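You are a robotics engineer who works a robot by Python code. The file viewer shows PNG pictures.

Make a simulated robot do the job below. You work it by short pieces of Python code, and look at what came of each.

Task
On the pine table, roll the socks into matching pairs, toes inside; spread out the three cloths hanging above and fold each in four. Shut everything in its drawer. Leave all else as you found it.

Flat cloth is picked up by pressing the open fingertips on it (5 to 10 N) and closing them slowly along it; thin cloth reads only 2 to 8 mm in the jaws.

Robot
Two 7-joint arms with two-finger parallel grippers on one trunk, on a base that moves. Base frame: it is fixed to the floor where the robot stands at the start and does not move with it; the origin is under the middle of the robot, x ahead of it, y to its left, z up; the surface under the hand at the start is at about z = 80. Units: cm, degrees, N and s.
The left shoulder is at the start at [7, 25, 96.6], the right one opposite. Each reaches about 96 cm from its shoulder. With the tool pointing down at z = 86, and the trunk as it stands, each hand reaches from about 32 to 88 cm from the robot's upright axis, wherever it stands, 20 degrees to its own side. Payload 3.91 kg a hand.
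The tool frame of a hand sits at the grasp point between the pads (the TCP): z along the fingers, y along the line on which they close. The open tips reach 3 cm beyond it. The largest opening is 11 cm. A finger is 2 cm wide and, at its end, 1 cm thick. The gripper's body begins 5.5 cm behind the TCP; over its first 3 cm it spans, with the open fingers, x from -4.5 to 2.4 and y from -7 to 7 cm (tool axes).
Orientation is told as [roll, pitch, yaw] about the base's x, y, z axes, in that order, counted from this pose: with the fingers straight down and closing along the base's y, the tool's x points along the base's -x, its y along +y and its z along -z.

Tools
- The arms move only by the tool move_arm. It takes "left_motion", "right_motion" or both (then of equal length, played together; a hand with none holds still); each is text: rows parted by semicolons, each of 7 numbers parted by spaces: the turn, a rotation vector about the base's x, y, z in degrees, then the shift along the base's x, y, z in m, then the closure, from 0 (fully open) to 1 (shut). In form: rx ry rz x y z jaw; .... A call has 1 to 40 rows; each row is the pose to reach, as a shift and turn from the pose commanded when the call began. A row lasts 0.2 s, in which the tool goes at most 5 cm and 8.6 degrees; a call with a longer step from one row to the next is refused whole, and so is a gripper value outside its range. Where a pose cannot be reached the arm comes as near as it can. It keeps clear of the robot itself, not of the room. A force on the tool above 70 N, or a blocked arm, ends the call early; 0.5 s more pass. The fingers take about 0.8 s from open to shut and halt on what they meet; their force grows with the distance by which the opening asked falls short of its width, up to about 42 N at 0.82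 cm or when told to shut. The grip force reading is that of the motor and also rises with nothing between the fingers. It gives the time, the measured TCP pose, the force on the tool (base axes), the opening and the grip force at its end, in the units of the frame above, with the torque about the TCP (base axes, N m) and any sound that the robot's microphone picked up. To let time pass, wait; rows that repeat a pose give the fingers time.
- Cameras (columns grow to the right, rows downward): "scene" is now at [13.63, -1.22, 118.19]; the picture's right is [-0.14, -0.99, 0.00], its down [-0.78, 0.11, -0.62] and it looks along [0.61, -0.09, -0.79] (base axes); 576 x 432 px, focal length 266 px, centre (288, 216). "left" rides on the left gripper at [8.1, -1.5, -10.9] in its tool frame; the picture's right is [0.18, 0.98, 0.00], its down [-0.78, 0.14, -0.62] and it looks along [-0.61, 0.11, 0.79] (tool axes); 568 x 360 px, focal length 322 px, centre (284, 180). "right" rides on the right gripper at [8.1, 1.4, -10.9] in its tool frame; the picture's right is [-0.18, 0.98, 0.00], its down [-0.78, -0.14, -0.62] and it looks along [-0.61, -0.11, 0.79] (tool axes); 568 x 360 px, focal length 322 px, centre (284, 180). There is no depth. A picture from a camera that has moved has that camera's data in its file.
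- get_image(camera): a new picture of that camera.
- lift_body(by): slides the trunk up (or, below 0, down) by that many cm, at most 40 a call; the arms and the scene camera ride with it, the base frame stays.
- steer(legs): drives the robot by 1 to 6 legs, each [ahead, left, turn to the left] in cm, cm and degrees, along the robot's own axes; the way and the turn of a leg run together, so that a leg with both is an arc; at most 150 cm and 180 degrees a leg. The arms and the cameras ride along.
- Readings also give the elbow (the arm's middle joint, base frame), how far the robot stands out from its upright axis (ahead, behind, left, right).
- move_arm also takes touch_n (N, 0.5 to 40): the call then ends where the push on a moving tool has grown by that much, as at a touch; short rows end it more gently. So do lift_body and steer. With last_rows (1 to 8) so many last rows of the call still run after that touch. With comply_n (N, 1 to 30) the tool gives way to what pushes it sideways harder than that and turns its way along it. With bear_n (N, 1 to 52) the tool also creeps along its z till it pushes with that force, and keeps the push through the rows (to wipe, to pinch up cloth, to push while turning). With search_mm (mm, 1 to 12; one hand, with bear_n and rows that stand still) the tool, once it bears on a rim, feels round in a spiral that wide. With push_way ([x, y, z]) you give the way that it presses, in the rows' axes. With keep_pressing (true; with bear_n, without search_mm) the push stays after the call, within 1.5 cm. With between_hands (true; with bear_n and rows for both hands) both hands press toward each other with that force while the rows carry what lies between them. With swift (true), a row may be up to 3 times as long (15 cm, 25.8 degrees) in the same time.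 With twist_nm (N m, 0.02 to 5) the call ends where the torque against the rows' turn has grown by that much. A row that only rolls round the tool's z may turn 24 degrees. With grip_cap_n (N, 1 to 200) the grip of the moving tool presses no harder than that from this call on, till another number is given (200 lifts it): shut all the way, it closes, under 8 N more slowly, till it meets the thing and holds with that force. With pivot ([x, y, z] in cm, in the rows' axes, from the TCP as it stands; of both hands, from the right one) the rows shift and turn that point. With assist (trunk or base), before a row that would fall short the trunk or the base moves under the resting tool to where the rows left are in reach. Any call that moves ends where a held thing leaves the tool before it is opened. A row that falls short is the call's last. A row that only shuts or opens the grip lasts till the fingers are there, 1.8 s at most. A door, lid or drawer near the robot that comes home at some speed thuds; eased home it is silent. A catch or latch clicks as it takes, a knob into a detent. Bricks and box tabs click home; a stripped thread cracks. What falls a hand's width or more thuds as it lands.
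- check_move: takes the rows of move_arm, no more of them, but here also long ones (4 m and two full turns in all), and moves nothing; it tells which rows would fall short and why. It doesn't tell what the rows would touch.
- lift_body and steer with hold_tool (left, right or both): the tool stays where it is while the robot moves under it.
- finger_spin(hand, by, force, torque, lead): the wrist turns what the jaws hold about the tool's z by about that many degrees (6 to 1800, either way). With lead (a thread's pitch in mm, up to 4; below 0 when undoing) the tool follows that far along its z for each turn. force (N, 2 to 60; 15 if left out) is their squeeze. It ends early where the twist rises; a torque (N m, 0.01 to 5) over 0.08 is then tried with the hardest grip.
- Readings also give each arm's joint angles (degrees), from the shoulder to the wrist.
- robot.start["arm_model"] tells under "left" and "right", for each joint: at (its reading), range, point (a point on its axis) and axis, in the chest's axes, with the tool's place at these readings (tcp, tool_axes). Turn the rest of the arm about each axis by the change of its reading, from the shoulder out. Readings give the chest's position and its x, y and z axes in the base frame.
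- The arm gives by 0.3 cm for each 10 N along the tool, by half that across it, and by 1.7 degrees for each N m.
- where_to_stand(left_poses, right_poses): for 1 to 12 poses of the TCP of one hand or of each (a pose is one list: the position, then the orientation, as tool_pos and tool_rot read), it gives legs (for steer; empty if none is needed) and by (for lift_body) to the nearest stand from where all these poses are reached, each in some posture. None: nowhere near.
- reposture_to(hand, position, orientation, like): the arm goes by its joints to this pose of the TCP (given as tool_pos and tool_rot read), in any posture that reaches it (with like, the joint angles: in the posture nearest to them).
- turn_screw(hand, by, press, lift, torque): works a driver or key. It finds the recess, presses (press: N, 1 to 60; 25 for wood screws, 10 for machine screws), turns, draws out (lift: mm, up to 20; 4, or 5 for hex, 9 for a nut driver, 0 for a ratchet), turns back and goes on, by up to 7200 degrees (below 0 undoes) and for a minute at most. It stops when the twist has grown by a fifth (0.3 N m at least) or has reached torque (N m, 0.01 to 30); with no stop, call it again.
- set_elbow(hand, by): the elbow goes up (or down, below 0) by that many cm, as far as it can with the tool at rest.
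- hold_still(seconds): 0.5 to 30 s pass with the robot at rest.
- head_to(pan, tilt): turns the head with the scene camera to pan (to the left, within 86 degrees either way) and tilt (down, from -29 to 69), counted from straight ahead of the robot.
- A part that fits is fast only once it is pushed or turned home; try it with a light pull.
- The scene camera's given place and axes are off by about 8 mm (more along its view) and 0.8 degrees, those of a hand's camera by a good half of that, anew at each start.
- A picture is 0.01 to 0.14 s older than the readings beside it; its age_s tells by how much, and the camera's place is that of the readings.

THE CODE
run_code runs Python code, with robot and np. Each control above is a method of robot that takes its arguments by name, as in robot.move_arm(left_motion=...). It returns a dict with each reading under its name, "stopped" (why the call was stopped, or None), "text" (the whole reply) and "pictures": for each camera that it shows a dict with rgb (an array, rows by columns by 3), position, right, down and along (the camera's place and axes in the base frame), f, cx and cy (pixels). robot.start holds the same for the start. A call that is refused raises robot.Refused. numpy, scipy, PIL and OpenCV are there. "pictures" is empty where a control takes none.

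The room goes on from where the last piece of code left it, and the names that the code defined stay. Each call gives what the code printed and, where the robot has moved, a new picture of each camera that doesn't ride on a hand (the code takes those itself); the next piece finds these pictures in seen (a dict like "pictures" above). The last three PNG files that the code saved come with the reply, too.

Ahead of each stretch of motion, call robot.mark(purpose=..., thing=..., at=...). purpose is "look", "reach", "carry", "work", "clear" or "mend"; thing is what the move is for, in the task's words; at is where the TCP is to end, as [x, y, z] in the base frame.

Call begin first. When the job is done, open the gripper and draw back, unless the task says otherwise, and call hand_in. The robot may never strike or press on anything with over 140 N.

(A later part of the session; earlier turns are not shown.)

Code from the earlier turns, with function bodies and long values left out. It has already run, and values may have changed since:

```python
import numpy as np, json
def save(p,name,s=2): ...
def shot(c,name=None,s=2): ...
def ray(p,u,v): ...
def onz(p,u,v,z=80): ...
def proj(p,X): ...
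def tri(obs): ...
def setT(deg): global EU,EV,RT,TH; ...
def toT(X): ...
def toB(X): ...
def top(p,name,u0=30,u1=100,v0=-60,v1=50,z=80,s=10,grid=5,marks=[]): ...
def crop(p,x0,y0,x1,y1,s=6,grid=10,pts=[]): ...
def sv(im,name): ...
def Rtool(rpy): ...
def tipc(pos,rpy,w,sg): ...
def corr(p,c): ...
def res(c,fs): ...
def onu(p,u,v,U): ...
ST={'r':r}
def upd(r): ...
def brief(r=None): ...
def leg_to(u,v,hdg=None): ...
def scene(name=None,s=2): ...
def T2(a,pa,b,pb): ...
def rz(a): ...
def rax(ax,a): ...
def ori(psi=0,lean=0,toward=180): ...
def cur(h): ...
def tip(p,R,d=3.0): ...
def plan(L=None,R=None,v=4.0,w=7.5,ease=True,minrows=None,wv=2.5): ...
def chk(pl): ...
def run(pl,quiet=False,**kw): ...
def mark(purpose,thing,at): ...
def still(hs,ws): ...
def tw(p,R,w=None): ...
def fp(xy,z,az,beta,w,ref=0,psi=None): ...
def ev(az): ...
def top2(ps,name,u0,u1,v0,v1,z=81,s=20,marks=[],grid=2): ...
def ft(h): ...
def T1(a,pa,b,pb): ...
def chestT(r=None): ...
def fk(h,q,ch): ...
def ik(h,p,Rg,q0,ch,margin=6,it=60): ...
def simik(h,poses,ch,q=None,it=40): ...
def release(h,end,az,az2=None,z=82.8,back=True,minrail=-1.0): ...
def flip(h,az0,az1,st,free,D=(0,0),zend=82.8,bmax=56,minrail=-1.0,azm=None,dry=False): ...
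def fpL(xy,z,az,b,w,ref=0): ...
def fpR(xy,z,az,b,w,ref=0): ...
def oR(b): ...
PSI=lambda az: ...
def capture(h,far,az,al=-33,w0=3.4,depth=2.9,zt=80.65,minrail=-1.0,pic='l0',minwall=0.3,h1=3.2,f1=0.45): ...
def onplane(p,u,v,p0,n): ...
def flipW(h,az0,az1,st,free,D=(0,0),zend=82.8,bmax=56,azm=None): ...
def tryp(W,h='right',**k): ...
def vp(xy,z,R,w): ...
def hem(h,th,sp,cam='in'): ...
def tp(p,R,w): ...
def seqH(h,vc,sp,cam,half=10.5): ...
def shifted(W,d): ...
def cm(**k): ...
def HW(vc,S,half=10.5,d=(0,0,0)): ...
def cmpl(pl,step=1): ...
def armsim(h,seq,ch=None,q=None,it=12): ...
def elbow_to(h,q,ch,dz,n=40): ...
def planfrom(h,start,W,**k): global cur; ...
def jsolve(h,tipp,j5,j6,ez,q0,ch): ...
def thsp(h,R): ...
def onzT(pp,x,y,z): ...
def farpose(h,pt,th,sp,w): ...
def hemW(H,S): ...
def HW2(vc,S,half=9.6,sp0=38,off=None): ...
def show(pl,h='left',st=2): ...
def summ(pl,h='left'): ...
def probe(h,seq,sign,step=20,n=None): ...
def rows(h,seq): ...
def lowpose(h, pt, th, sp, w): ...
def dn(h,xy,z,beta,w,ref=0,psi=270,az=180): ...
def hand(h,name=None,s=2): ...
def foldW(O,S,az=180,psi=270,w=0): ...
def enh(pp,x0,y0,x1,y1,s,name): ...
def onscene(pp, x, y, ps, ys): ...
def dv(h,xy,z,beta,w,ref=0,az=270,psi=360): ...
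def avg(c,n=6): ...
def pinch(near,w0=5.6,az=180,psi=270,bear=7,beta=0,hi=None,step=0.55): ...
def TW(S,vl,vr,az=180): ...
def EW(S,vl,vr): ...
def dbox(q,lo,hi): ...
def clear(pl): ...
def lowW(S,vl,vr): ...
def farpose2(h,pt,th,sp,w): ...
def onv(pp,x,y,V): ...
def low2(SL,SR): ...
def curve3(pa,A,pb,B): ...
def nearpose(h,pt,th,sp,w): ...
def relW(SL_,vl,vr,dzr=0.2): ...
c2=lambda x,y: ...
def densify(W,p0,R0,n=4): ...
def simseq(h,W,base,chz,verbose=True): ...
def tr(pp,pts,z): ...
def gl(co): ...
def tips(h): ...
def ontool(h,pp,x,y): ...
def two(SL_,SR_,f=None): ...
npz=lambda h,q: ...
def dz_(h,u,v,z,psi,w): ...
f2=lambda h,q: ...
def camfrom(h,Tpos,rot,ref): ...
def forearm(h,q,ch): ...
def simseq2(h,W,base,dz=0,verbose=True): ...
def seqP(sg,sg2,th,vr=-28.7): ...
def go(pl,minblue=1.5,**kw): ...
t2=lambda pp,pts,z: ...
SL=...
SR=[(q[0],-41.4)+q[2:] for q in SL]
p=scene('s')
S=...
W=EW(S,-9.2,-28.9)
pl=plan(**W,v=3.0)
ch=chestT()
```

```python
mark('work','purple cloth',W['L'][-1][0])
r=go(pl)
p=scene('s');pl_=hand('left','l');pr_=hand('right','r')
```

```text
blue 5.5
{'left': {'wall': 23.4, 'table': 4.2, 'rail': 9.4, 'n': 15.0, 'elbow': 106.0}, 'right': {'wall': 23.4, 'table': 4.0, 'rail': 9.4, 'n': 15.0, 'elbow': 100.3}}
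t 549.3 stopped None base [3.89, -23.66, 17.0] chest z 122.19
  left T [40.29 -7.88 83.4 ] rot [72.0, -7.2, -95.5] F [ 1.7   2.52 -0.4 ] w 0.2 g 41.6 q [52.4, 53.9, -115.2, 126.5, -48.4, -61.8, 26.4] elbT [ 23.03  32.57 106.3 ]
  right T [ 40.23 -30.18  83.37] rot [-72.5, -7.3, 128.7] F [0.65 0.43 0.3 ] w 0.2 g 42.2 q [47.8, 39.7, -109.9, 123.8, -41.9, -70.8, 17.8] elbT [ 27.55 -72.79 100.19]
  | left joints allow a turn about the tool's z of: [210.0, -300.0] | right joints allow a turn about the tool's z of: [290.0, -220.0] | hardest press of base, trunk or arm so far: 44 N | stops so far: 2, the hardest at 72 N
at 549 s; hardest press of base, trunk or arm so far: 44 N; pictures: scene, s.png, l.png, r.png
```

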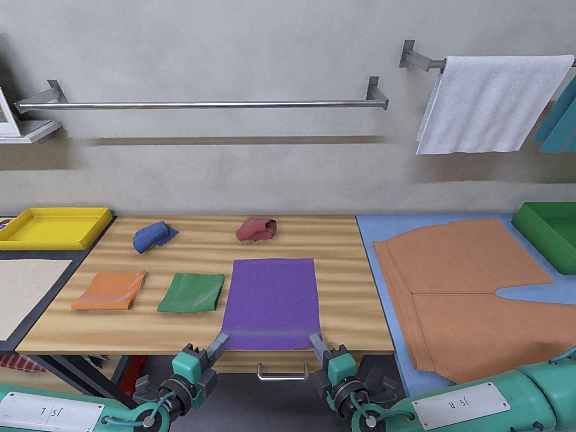

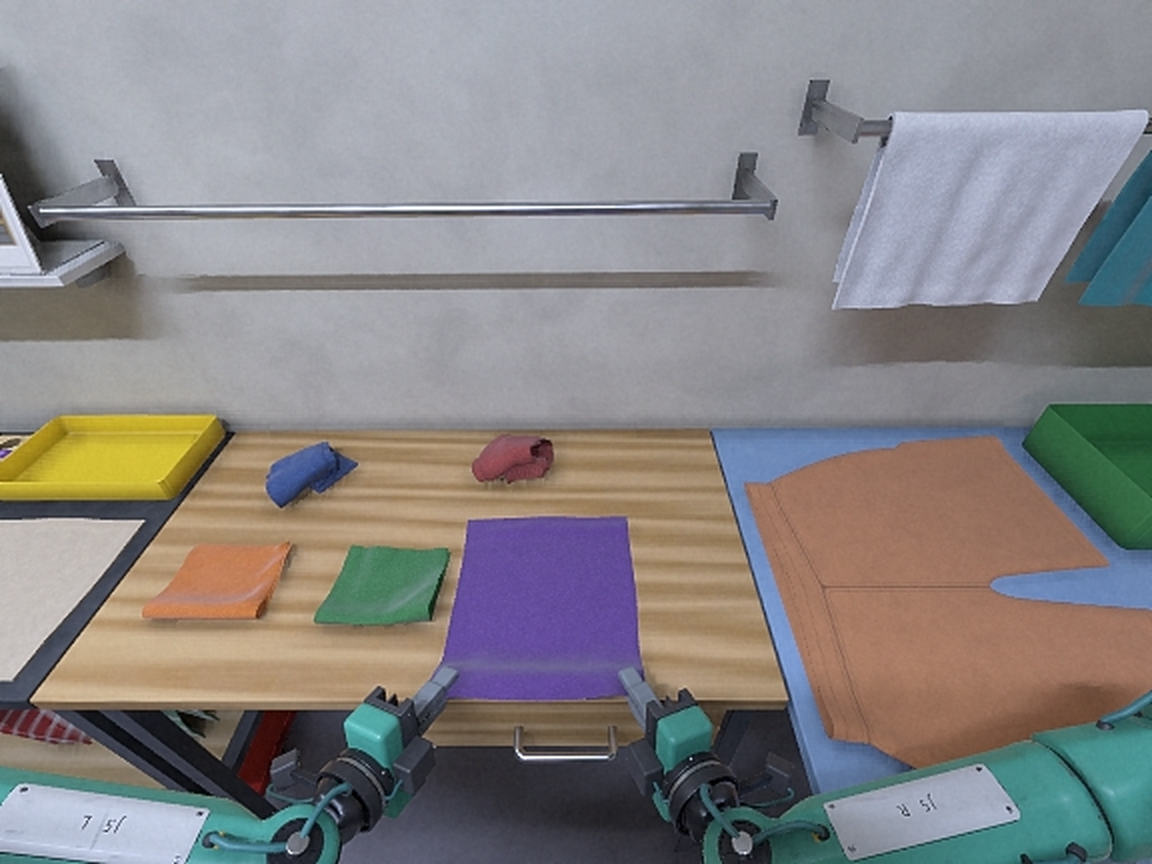

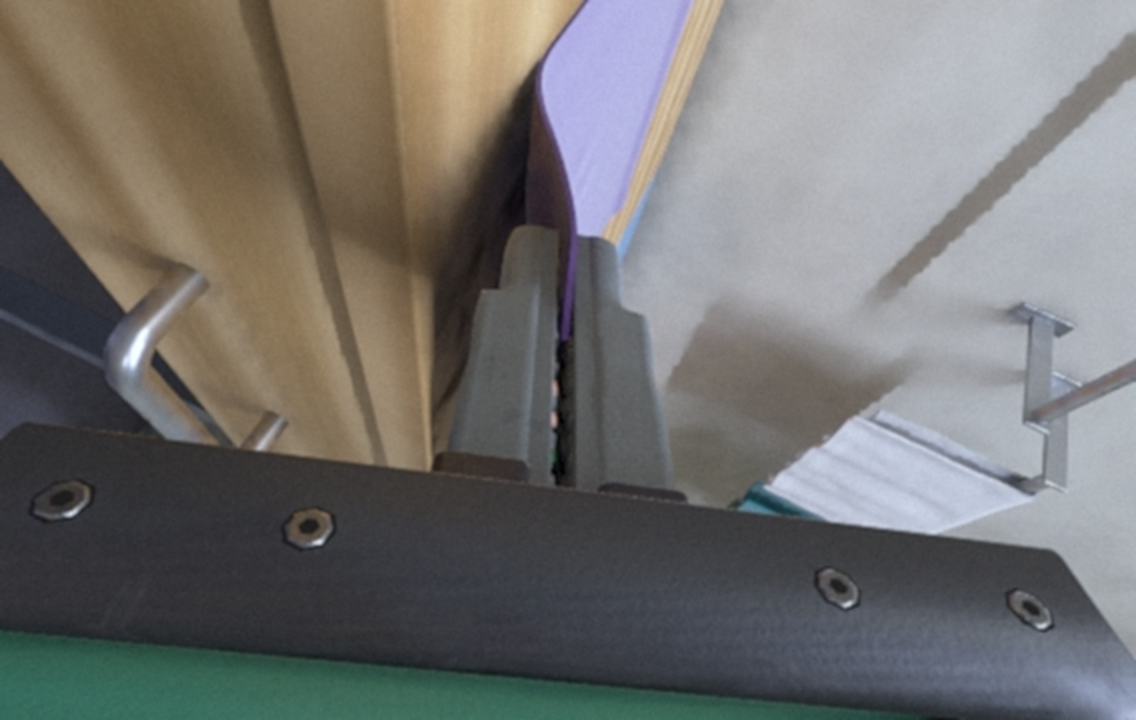

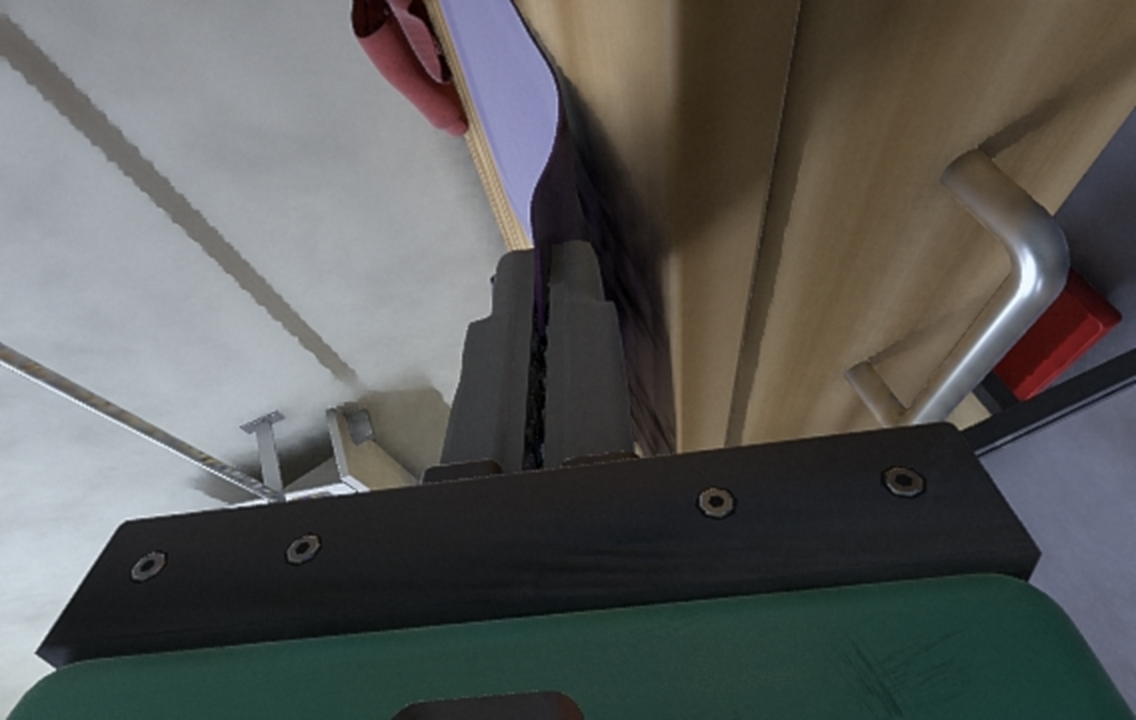

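```python
print('far',onzT(p,468,520,80.2),onzT(p,545,517,80.2),onzT(p,627,517,80.2))
print('near',onzT(p,540,699,81),onzT(p,460,698,83),onzT(p,620,695,83))
print('edge',onzT(p,400,701,80),onzT(p,700,700,80))
print('edge L cam',[np.round(onu(pl_,x/2,y/2,41.0),2) for x,y in[(390,0),(410,220),(430,460)]],'R cam',[np.round(onu(pr_,x/2,y/2,41.0),2) for x,y in[(672,0),(672,240),(678,450)]])
print('post L',T2(pl_,(195,277),pr_,(856,372)),'post R',T2(pl_,(278,419),pr_,(962,165)))
print('bar corner L',T2(pl_,(122,365),p,(518,757)),'R',T2(pr_,(1042,262),p,(614,757)))
HP=(dict(pl_),dict(pr_),dict(p))
```

```text
far [68.58 -6.61 80.2 ] [ 69.14 -18.67  80.2 ] [ 69.09 -31.58  80.2 ]
near [ 40.84 -19.5   81.  ] [ 40.08 -10.67  83.  ] [ 40.4  -28.63  83.  ]
edge [41.06 -3.   80.  ] [ 41.15 -38.15  80.  ]
edge L cam [array([41.  , -2.22, 79.47]), array([41.  , -7.06, 79.55]), array([ 41. , -22.3,  79.7])] R cam [array([ 41.  , -36.33,  80.08]), array([ 41.  , -31.15,  80.09]), array([ 41.  , -18.63,  79.86])]
post L (array([ 41.49, -15.83,  70.87]), [array([ 3.5, -1.4]), array([2.7, 1.3])]) post R (array([ 41.4 , -27.96,  71.09]), [array([ 2.7, -1.3]), array([5.6, 1.8])])
bar corner L (array([ 38.01, -16.37,  70.7 ]), [array([ 4.4, -2.7]), array([-0.1,  1.4])]) R (array([ 38.04, -28.24,  71.97]), [array([3.1, 1.8]), array([-0. , -0.7])])
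at 549 s; hardest press of base, trunk or arm so far: 44 N; pictures: none, as the robot has not moved
```

```python
W1=two([(42.1,-9.1,81.8,-14,23,0)],[(41.8,-29.0,81.9,-17,22,0)])
r=go(plan(**W1,v=2,w=5),quiet=True)
W=two([(41.9,-9.1,81.7,-13,23,1.8),(39.8,-9.1,81.3,-11,23,2.6)],[(41.6,-29.0,81.8,-17,21,1.8),(39.8,-29.0,81.4,-17,19,2.6)],f2)
mark('clear','purple cloth',W['L'][-1][0])
r=go(plan(**W,v=1.6,w=5,minrows=[1.5,1.5]))
print(tips('left'),tips('right'))
W=two([(39.9,-9.1,77.4,-9,23,4.6)],[(39.9,-29.0,77.7,-17,18,4.4)],f2)
r=go(plan(**W,v=2,w=5))
p=scene('s');pl_=hand('left','l');pr_=hand('right','r')
```

```text
blue 4.4
{'left': {'wall': 52.2, 'table': 6.0, 'rail': 42.6, 'n': 3.0, 'elbow': 104.6}, 'right': {'wall': 52.3, 'table': 3.7, 'rail': 42.7, 'n': 3.0, 'elbow': 99.2}}
blue 4.8
{'left': {'wall': 53.5, 'table': 6.4, 'rail': 43.9, 'n': 4.0, 'elbow': 104.0}, 'right': {'wall': 53.3, 'table': 4.0, 'rail': 43.5, 'n': 4.0, 'elbow': 98.1}}
t 551.7 stopped None base [3.89, -23.66, 17.0] chest z 122.22
  left T [37.37 -7.86 83.12] rot [79.8, -4.2, -95.7] F [1.45 3.43 0.  ] w 2.65 g 0.1 q [46.8, 52.9, -116.7, 125.1, -61.8, -69.2, 27.8] elbT [ 21.86  32.07 104.12]
  right T [ 37.42 -30.08  83.49] rot [-73.6, -5.8, 124.8] F [0.62 0.34 0.  ] w 2.62 g 0.0 q [43.1, 37.8, -109.7, 125.4, -45.3, -79.1, 14.8] elbT [ 26.22 -71.65  97.91]
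  | left joints allow a turn about the tool's z of: [210.0, -150.0] | right joints allow a turn about the tool's z of: [280.0, -210.0] | hardest press of base, trunk or arm so far: 44 N | stops so far: 2, the hardest at 72 N
[array([40.71, -8.1 , 83.79]), array([40.21, -8.1 , 81.24]), array([39.95, -9.94, 83.94]), array([39.45, -9.94, 81.39])] [array([ 40.05, -30.05,  81.31]), array([ 40.83, -30.06,  83.79]), array([ 39.44, -28.16,  81.51]), array([ 40.21, -28.17,  83.99])]
blue 2.9
{'left': {'wall': 55.9, 'table': 7.6, 'rail': 46.4, 'n': 3.0, 'elbow': 102.4}, 'right': {'wall': 54.9, 'table': 4.1, 'rail': 45.4, 'n': 3.0, 'elbow': 97.0}}
t 552.7 stopped None base [3.89, -23.65, 17.0] chest z 122.21
  left T [37.48 -7.91 80.06] rot [81.5, -3.6, -96.4] F [ 1.46  3.11 -0.1 ] w 4.55 g 0.0 q [44.2, 50.6, -116.7, 119.2, -66.4, -69.5, 31.4] elbT [ 21.84  31.04 102.42]
  right T [ 37.85 -29.89  80.66] rot [-73.9, -5.0, 124.0] F [0.71 0.62 0.5 ] w 4.42 g 0.1 q [42.0, 36.0, -110.5, 120.5, -47.0, -78.9, 17.3] elbT [ 26.17 -70.7   96.89]
  | left joints allow a turn about the tool's z of: [210.0, -140.0] | right joints allow a turn about the tool's z of: [290.0, -210.0] | hardest press of base, trunk or arm so far: 44 N | stops so far: 2, the hardest at 72 N
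at 553 s; hardest press of base, trunk or arm so far: 44 N; pictures: scene, s.png, l.png, r.png
```

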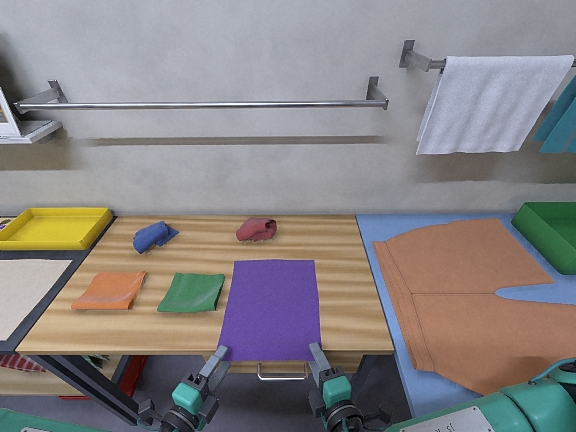

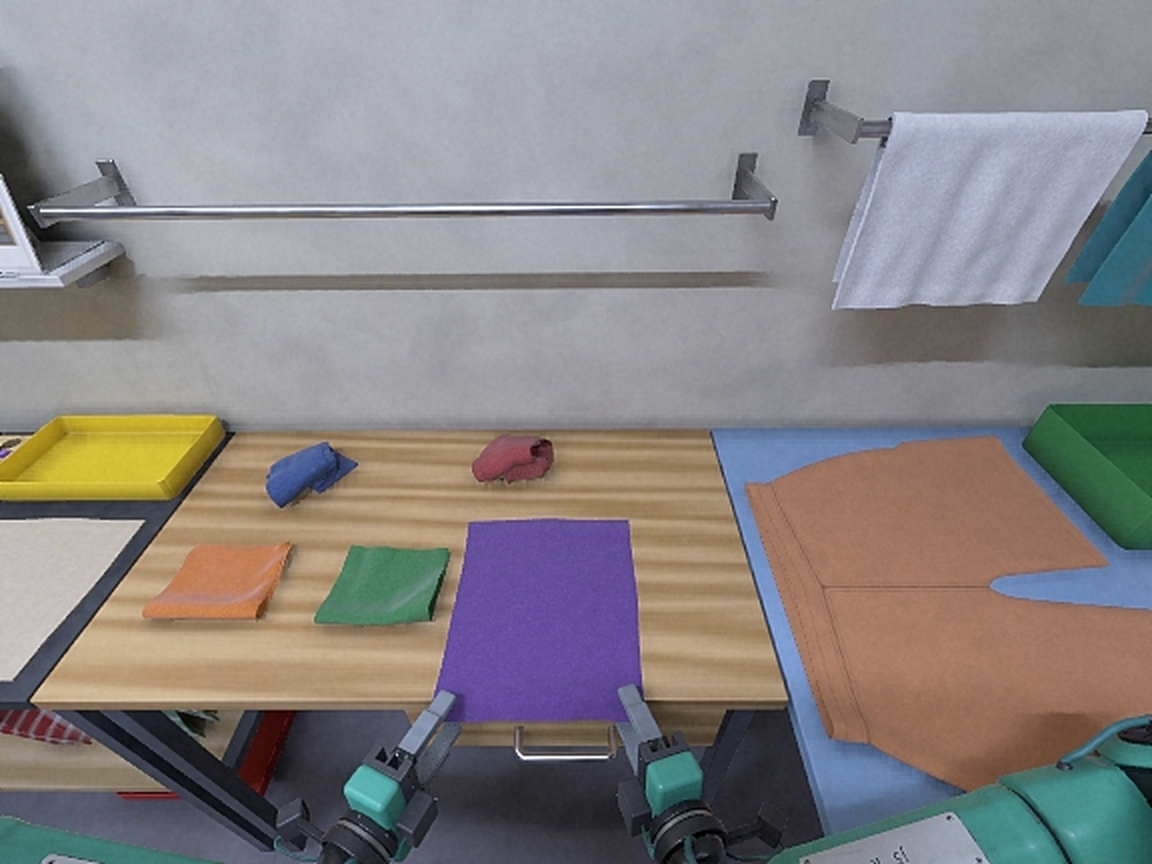

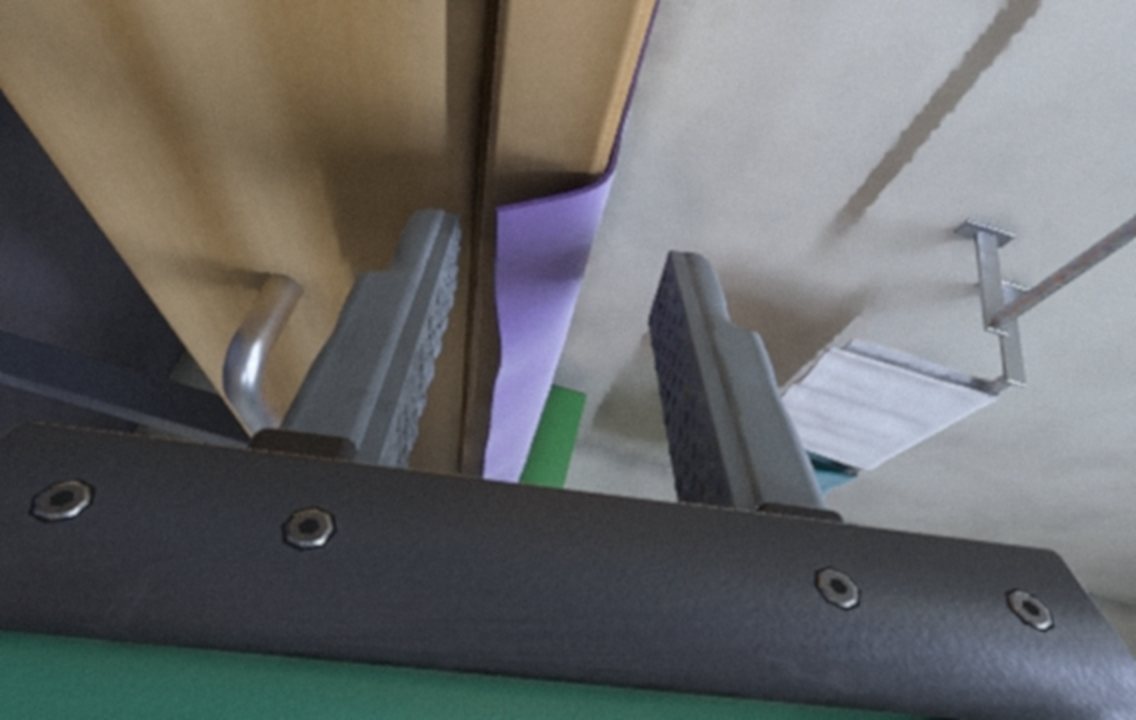

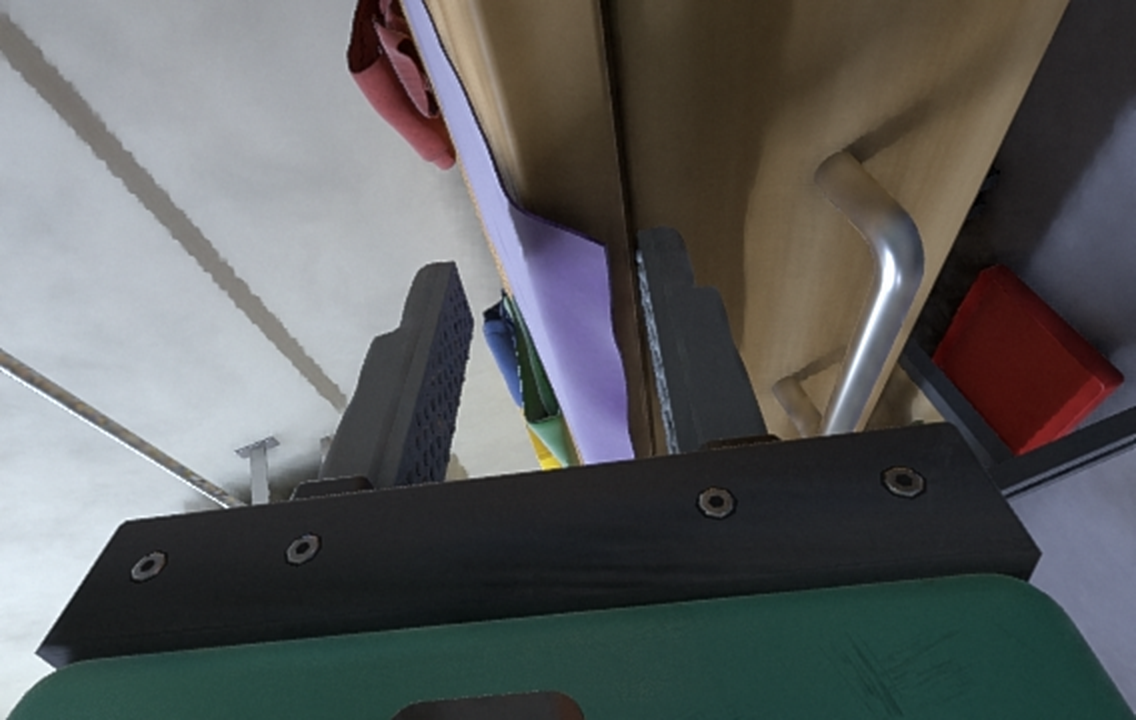

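```python
print('L corner',onv(pl_,497,209,-6.6),'R corner',onv(pr_,605,245,-31.7))
SL=[(40.25,-9.1,77.9,-8,23,4.3),(40.0,-9.1,79.0,-7,23,3.5),(40.2,-9.1,80.2,-7,23,2.4)]
SR=[(40.3,-29.1,78.2,-16,18,4.1),(40.05,-29.1,79.2,-14,18,3.3),(40.25,-29.1,80.2,-13,18,2.4)]
W=low2(SL,SR);pl=plan(**W,v=1.0)
mark('reach','purple cloth',W['L'][-1][0])
r=go(pl)
pl_=hand('left','l');pr_=hand('right','r')
```

```text
L corner [39.4 -6.6 78.1] R corner [ 38.57 -31.7   78.9 ]
blue 2.9
{'left': {'wall': 55.8, 'table': 7.3, 'rail': 47.0, 'n': 3.0, 'elbow': 102.4}, 'right': {'wall': 54.8, 'table': 4.1, 'rail': 45.9, 'n': 3.0, 'elbow': 97.1}}
t 553.8 stopped None base [3.89, -23.66, 17.0] chest z 122.3
  left T [37.68 -7.95 81.73] rot [83.4, -2.8, -96.0] F [ 1.35  3.46 -0.5 ] w 2.35 g 0.1 q [45.0, 50.9, -116.9, 120.7, -67.0, -71.1, 30.0] elbT [ 21.99  31.21 102.9 ]
  right T [ 37.76 -30.07  81.98] rot [-77.5, -3.9, 124.3] F [ 0.48 -0.14  0.5 ] w 2.42 g 0.1 q [41.8, 36.3, -110.7, 121.1, -50.8, -80.3, 16.5] elbT [ 26.03 -70.89  97.  ]
  | left joints allow a turn about the tool's z of: [210.0, -150.0] | right joints allow a turn about the tool's z of: [290.0, -210.0] | hardest press of base, trunk or arm so far: 44 N | stops so far: 2, the hardest at 72 N
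at 554 s; hardest press of base, trunk or arm so far: 44 N; pictures: scene, l.png, r.png
```

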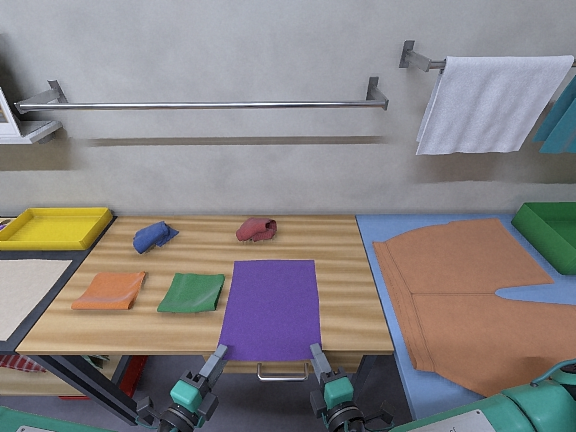

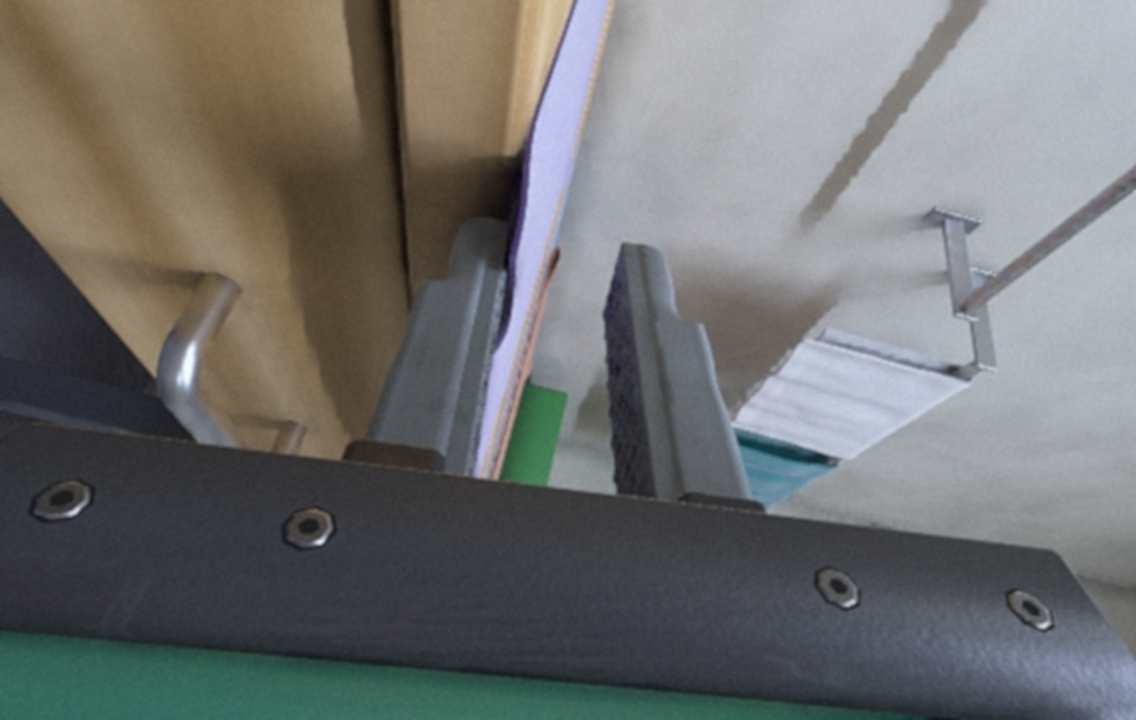

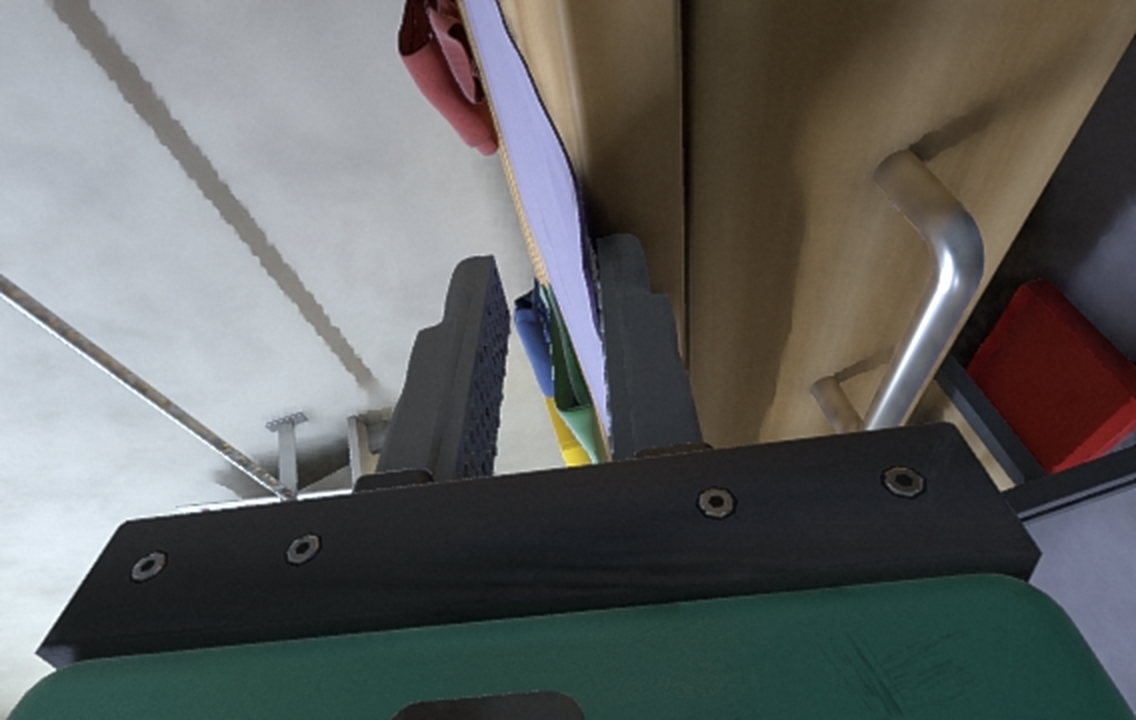

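```python
W=low2([(40.15,-9.1,80.4,-7,23,1.0),(40.1,-9.1,80.65,-8,23,0),(39.95,-9.1,80.9,-8,23,0)],[(40.2,-29.1,80.4,-13,18,1.0),(40.1,-29.1,80.65,-13,18,0),(39.95,-29.1,80.9,-13,18,0)])
r=go(plan(**W,v=1.2,minrows=[1,1,1]))
p=scene();sv(crop(p,205,325,335,375,s=9),'c')
print(ft('left'),ft('right'))
```

```text
blue 2.5
{'left': {'wall': 56.2, 'table': 7.8, 'rail': 47.2, 'n': 4.0, 'elbow': 102.7}, 'right': {'wall': 55.7, 'table': 4.1, 'rail': 46.4, 'n': 4.0, 'elbow': 96.8}}
t 555.1 stopped None base [3.89, -23.65, 17.0] chest z 122.3
  left T [37.18 -7.87 81.38] rot [83.3, -2.9, -96.0] F [1.37 3.87 0.  ] w 0.2 g 42.6 q [44.3, 51.0, -116.9, 120.6, -67.6, -71.3, 30.2] elbT [ 21.69  31.28 102.7 ]
  right T [ 37.15 -29.95  81.63] rot [-77.9, -4.2, 124.3] F [0.65 0.43 0.1 ] w 0.2 g 42.0 q [40.8, 36.1, -110.9, 120.6, -52.3, -80.6, 17.1] elbT [ 25.53 -70.72  96.49]
  | left joints allow a turn about the tool's z of: [210.0, -150.0] | right joints allow a turn about the tool's z of: [300.0, -210.0] | hardest press of base, trunk or arm so far: 44 N | stops so far: 2, the hardest at 72 N
[39.92 -9.04 81.03] [ 39.93 -29.02  81.  ]
at 555 s; hardest press of base, trunk or arm so far: 44 N; pictures: scene, c.png
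```

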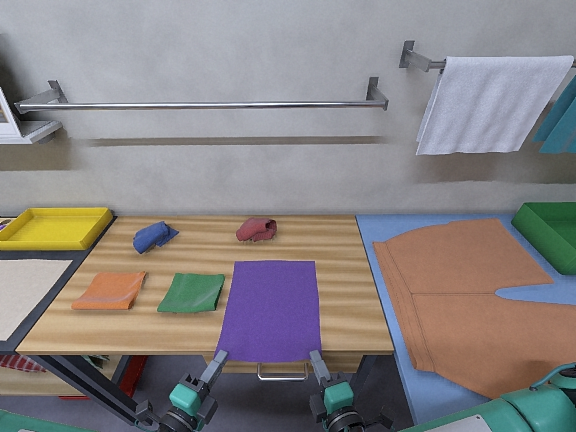

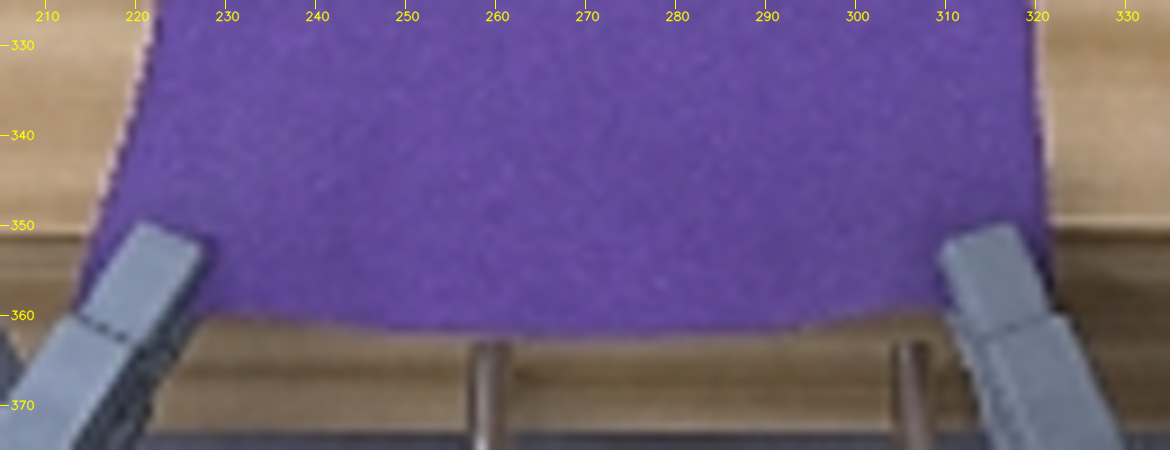

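```python
print('hem',onzT(p,456,720,81),onzT(p,618,719,81),'corners',onzT(p,426,719,81),onzT(p,644,719,81),'tips',onzT(p,448,702,82),onzT(p,628,702,82))
SL=[(35.6,-9.05,82.8,-12,23,0),(36.7,-9.05,85.8,-21,23,0),(40.1,-9.05,89,-36,23,0),(44,-9.05,91,-55,23,0),(48.7,-9.05,91.3,-75,23,0),(53.9,-9.05,89,-92,23,0),(58.4,-9.05,85.2,-102,23,0)]
SR=[(q[0],-29.05,q[2],min(q[3],-16),sg,0) for q,sg in zip(SL,(18,18,18,19,20,21,21))]
W=two(SL,SR);pl=plan(**W,v=3.0)
print(summ(pl,'left'));print(summ(pl,'right'))
mark('work','purple cloth',W['L'][-1][0])
r=go(pl)
p=scene('s');pl_=hand('left','l');pr_=hand('right','r')
```

```text
hem [ 38.58 -10.16  81.  ] [ 38.68 -28.39  81.  ] corners [38.69 -6.75 81.  ] [ 38.68 -31.31  81.  ] tips [40.12 -9.13 82.  ] [ 40.11 -29.57  82.  ]
end q [  86.   35. -110.   81.  118.  -61.  -54.] elb 103..124 j5 -67..118 maxstep 17 err 0.0
end q [ 68.  27. -81.  79.  94. -76. -40.] elb 96..111 j5 -52..94 maxstep 15 err 0.0
blue 3.0
{'left': {'wall': 22.4, 'table': 10.4, 'rail': 9.6, 'n': 16.0, 'elbow': 102.6}, 'right': {'wall': 22.3, 'table': 4.2, 'rail': 9.4, 'n': 16.0, 'elbow': 96.0}}
t 558.8 stopped None base [3.89, -23.66, 17.0] chest z 122.74
  left T [58.97 -7.9  87.88] rot [-13.0, -22.8, -68.2] F [0.79 1.23 1.9 ] w 0.2 g 41.3 q [84.6, 35.9, -108.2, 82.0, 116.2, -61.2, -52.8] elbT [ 37.17  23.29 119.02]
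  right T [ 58.99 -30.1   87.96] rot [12.6, -20.6, 102.4] F [0.8  0.59 0.2 ] w 0.2 g 42.5 q [67.3, 26.9, -80.0, 80.1, 92.4, -76.4, -39.2] elbT [ 38.11 -64.99 108.99]
  | left joints allow a turn about the tool's z of: [120.0, -240.0] | right joints allow a turn about the tool's z of: [210.0, -130.0] | hardest press of base, trunk or arm so far: 44 N | stops so far: 2, the hardest at 72 N
at 559 s; hardest press of base, trunk or arm so far: 44 N; pictures: scene, s.png, l.png, r.png
```

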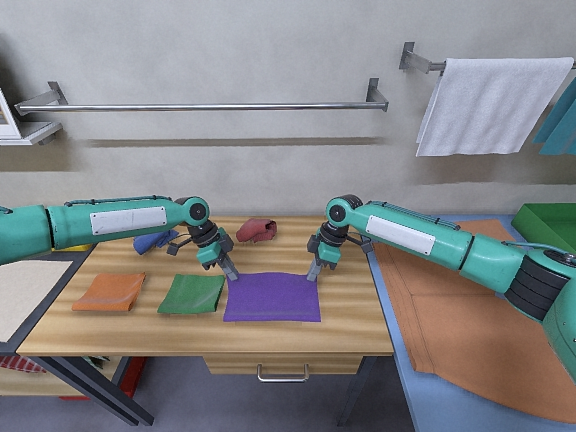

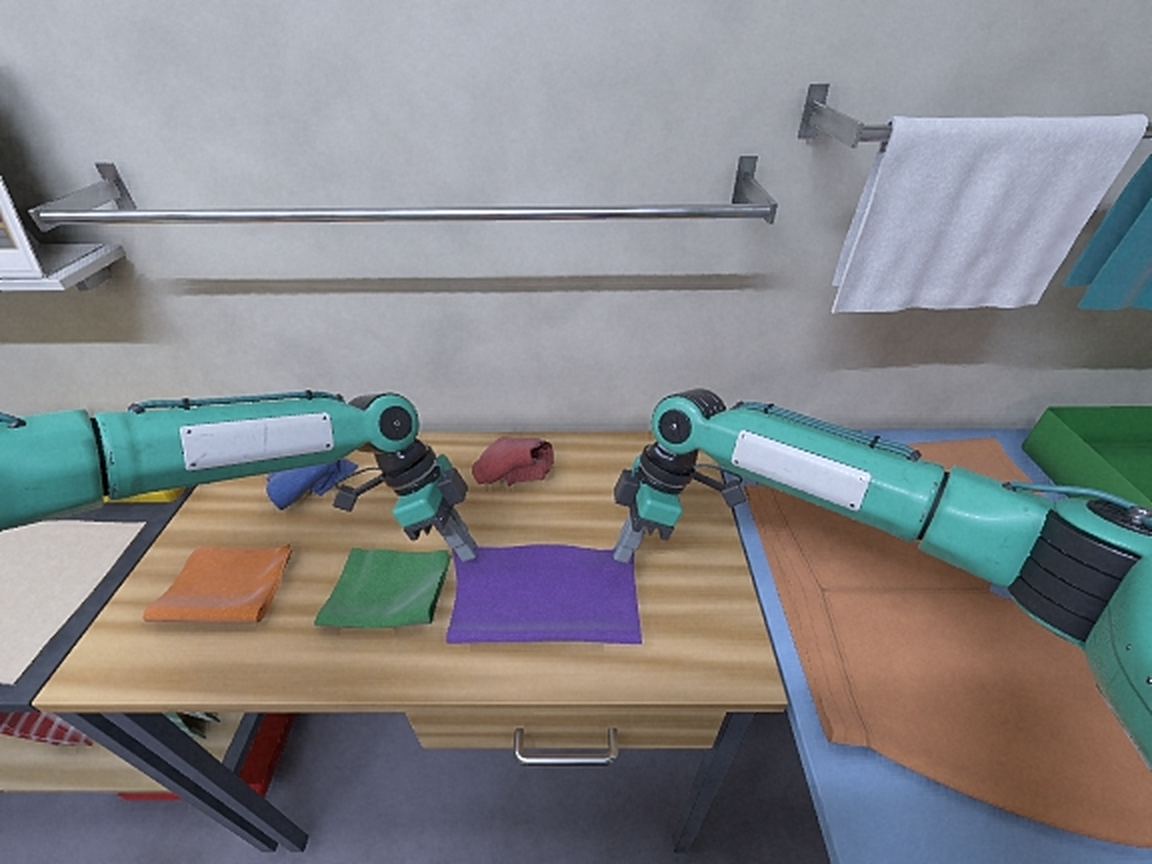

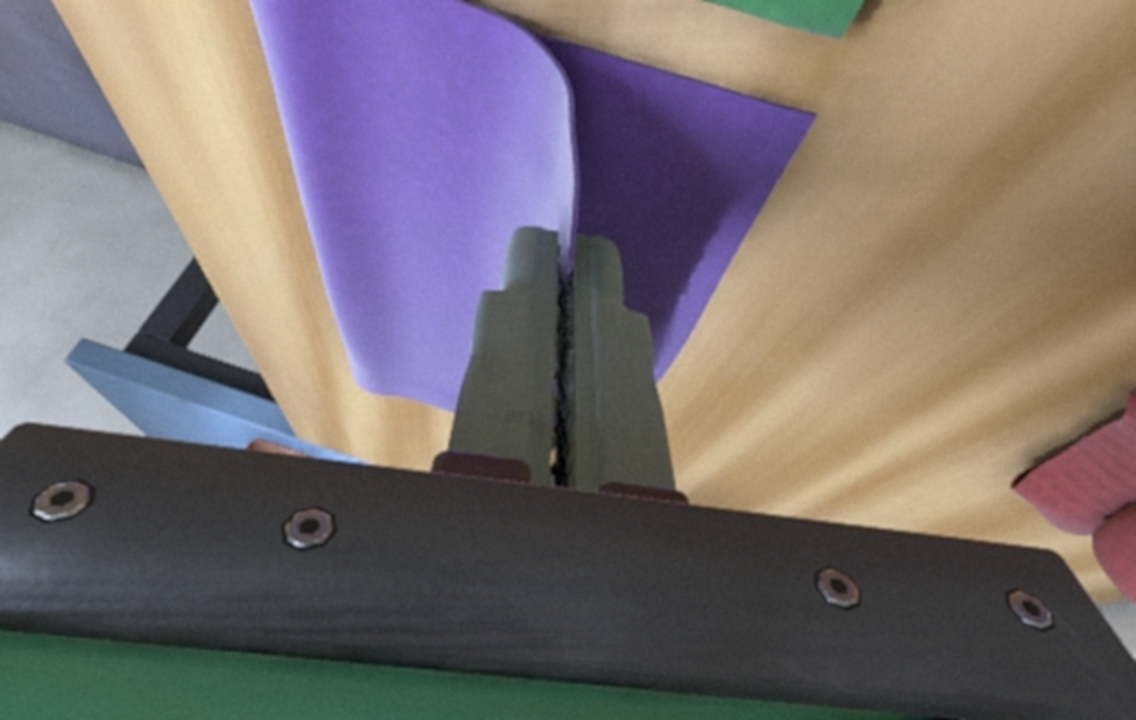

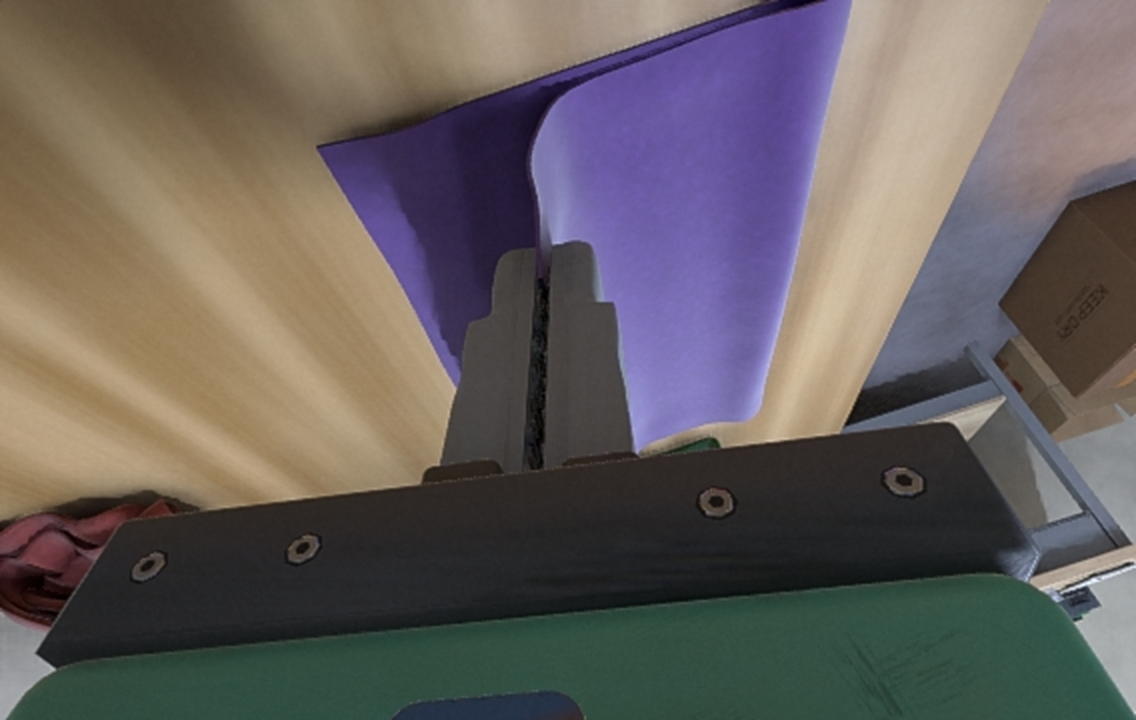

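```python
cl=onzT(pl_,815,114,80.3);cr=onzT(pr_,317,147,80.5);print(cl,cr)
dv_=float(np.clip((cl[1]+cr[1])/2+18.9,-0.8,0.8));print(dv_)
uL,uR=cl[0]-1.35,cr[0]-1.3;vL,vR=-9.05+dv_,-29.05+dv_
W=two([(uL-1.1,vL,83.2,-106,23,0),(uL,vL,81.5,-109,23,0)],[(uR-1.1,vR,83.3,-106,21,0),(uR,vR,81.7,-109,21,0)])
r=go(plan(**W,v=2,w=4))
pl_=hand('left','l');pr_=hand('right','r')
```

```text
[63.17 -6.3  80.3 ] [ 63.05 -31.4   80.5 ]
0.05000000000000071
blue 17.0
{'left': {'wall': 16.6, 'table': 5.7, 'rail': 7.1, 'n': 4.0, 'elbow': 115.3}, 'right': {'wall': 16.6, 'table': 6.1, 'rail': 6.8, 'n': 4.0, 'elbow': 107.7}}
t 560.1 stopped None base [3.89, -23.66, 17.0] chest z 122.74
  left T [62.75 -7.84 84.09] rot [-21.1, -21.7, -65.3] F [1.08 0.82 2.1 ] w 0.2 g 41.7 q [78.9, 27.6, -105.4, 62.9, 121.9, -71.1, -61.3] elbT [ 39.36  18.14 115.28]
  right T [ 62.68 -30.14  84.29] rot [20.3, -19.5, 99.5] F [0.61 0.65 0.2 ] w 0.2 g 41.7 q [66.2, 19.1, -79.3, 61.3, 97.1, -81.8, -48.7] elbT [ 39.54 -59.91 107.6 ]
  | left joints allow a turn about the tool's z of: [110.0, -250.0] | right joints allow a turn about the tool's z of: [220.0, -120.0] | hardest press of base, trunk or arm so far: 44 N | stops so far: 2, the hardest at 72 N
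at 560 s; hardest press of base, trunk or arm so far: 44 N; pictures: scene, l.png, r.png
```

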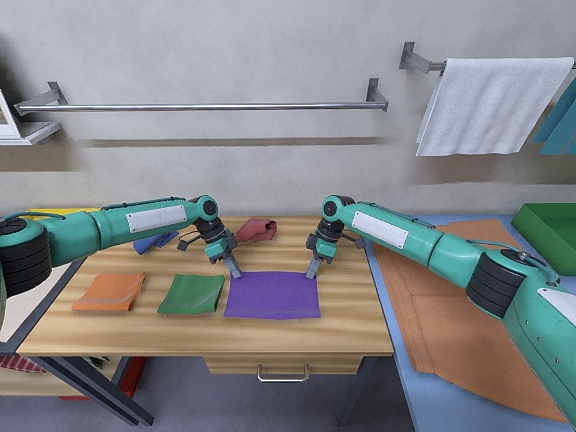

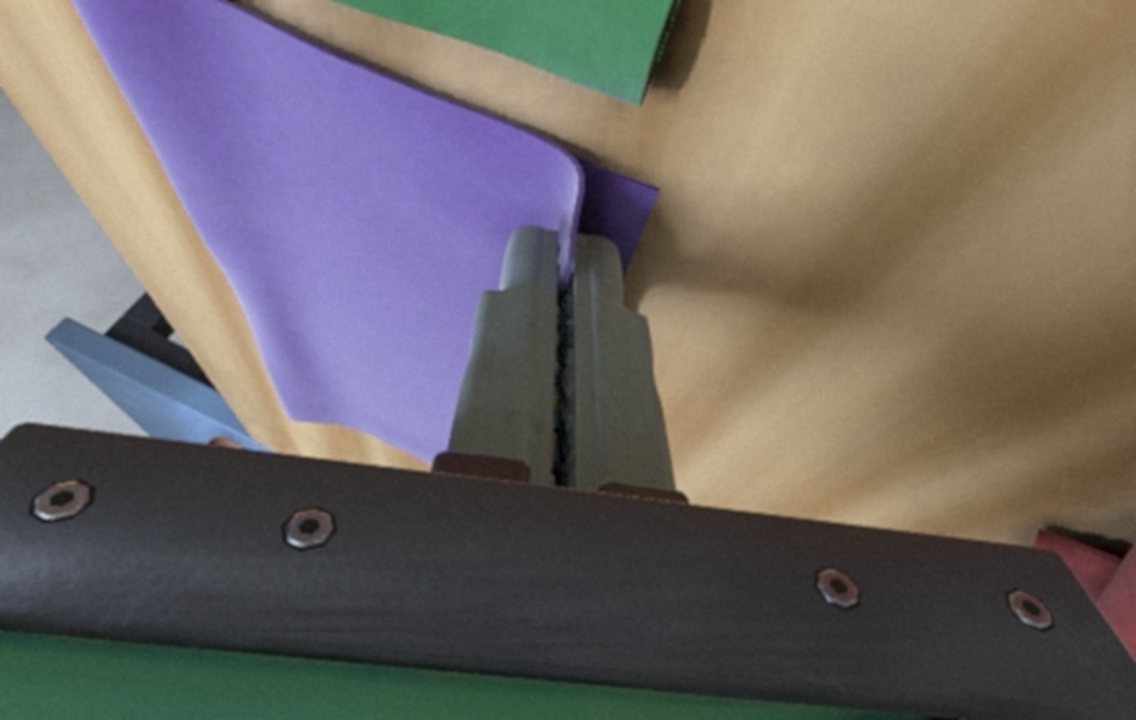

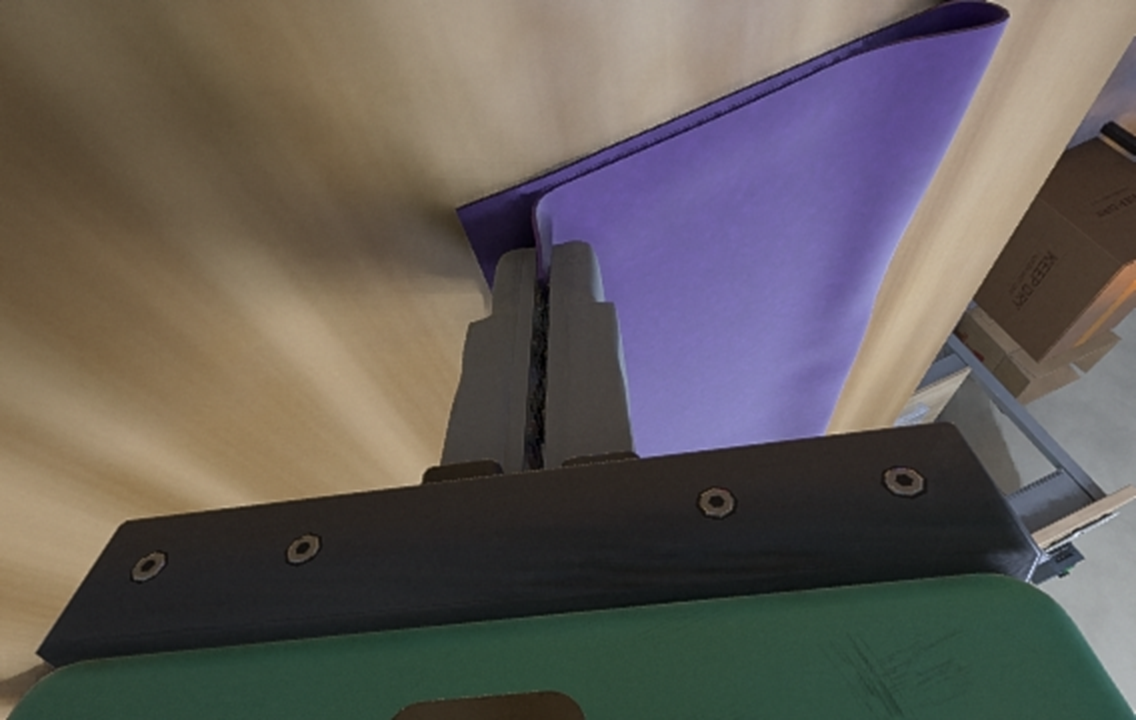

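```python
W=two([(uL+0.1,vL,82.1,-105,23,1.6),(uL+1.7,vL,82.4,-100,23,1.8),(uL+2.0,vL,86,-94,23,2.2),(58,vL-0.5,91,-75,22,3)],
      [(uR+0.1,vR,82.3,-105,21,1.6),(uR+1.6,vR,82.6,-100,21,1.8),(uR+1.9,vR,86,-96,20,2.6),(60,vR+1,91,-92,14,5)],npz)
pl=plan(**W,v=2.8,w=6.5,minrows=[2,1,1,1])
mark('clear','purple cloth',W['L'][-1][0])
r=go(pl)
p=scene('s');pl_=hand('left','l');pr_=hand('right','r')
```

```text
blue 17.1
{'left': {'wall': 16.7, 'table': 5.9, 'rail': 5.6, 'n': 9.0, 'elbow': 115.1}, 'right': {'wall': 16.8, 'table': 6.3, 'rail': 4.8, 'n': 9.0, 'elbow': 107.6}}
t 562.6 stopped None base [3.89, -23.66, 17.0] chest z 122.65
  left T [58.77 -8.4  94.12] rot [16.0, -21.1, -79.0] F [1.57 1.41 0.7 ] w 3.0 g 0.1 q [95.7, 42.8, -114.7, 103.1, 87.8, -42.4, -32.6] elbT [ 34.34  27.16 124.9 ]
  right T [ 62.62 -28.73  93.85] rot [2.3, -14.4, 106.0] F [0.8  0.59 0.3 ] w 5.0 g 0.1 q [75.3, 24.0, -82.2, 80.5, 86.2, -78.6, -34.7] elbT [ 40.47 -63.1  113.41]
  | left joints allow a turn about the tool's z of: [130.0, -200.0] | right joints allow a turn about the tool's z of: [210.0, -130.0] | hardest press of base, trunk or arm so far: 44 N | stops so far: 2, the hardest at 72 N
at 563 s; hardest press of base, trunk or arm so far: 44 N; pictures: scene, s.png, l.png, r.png
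```

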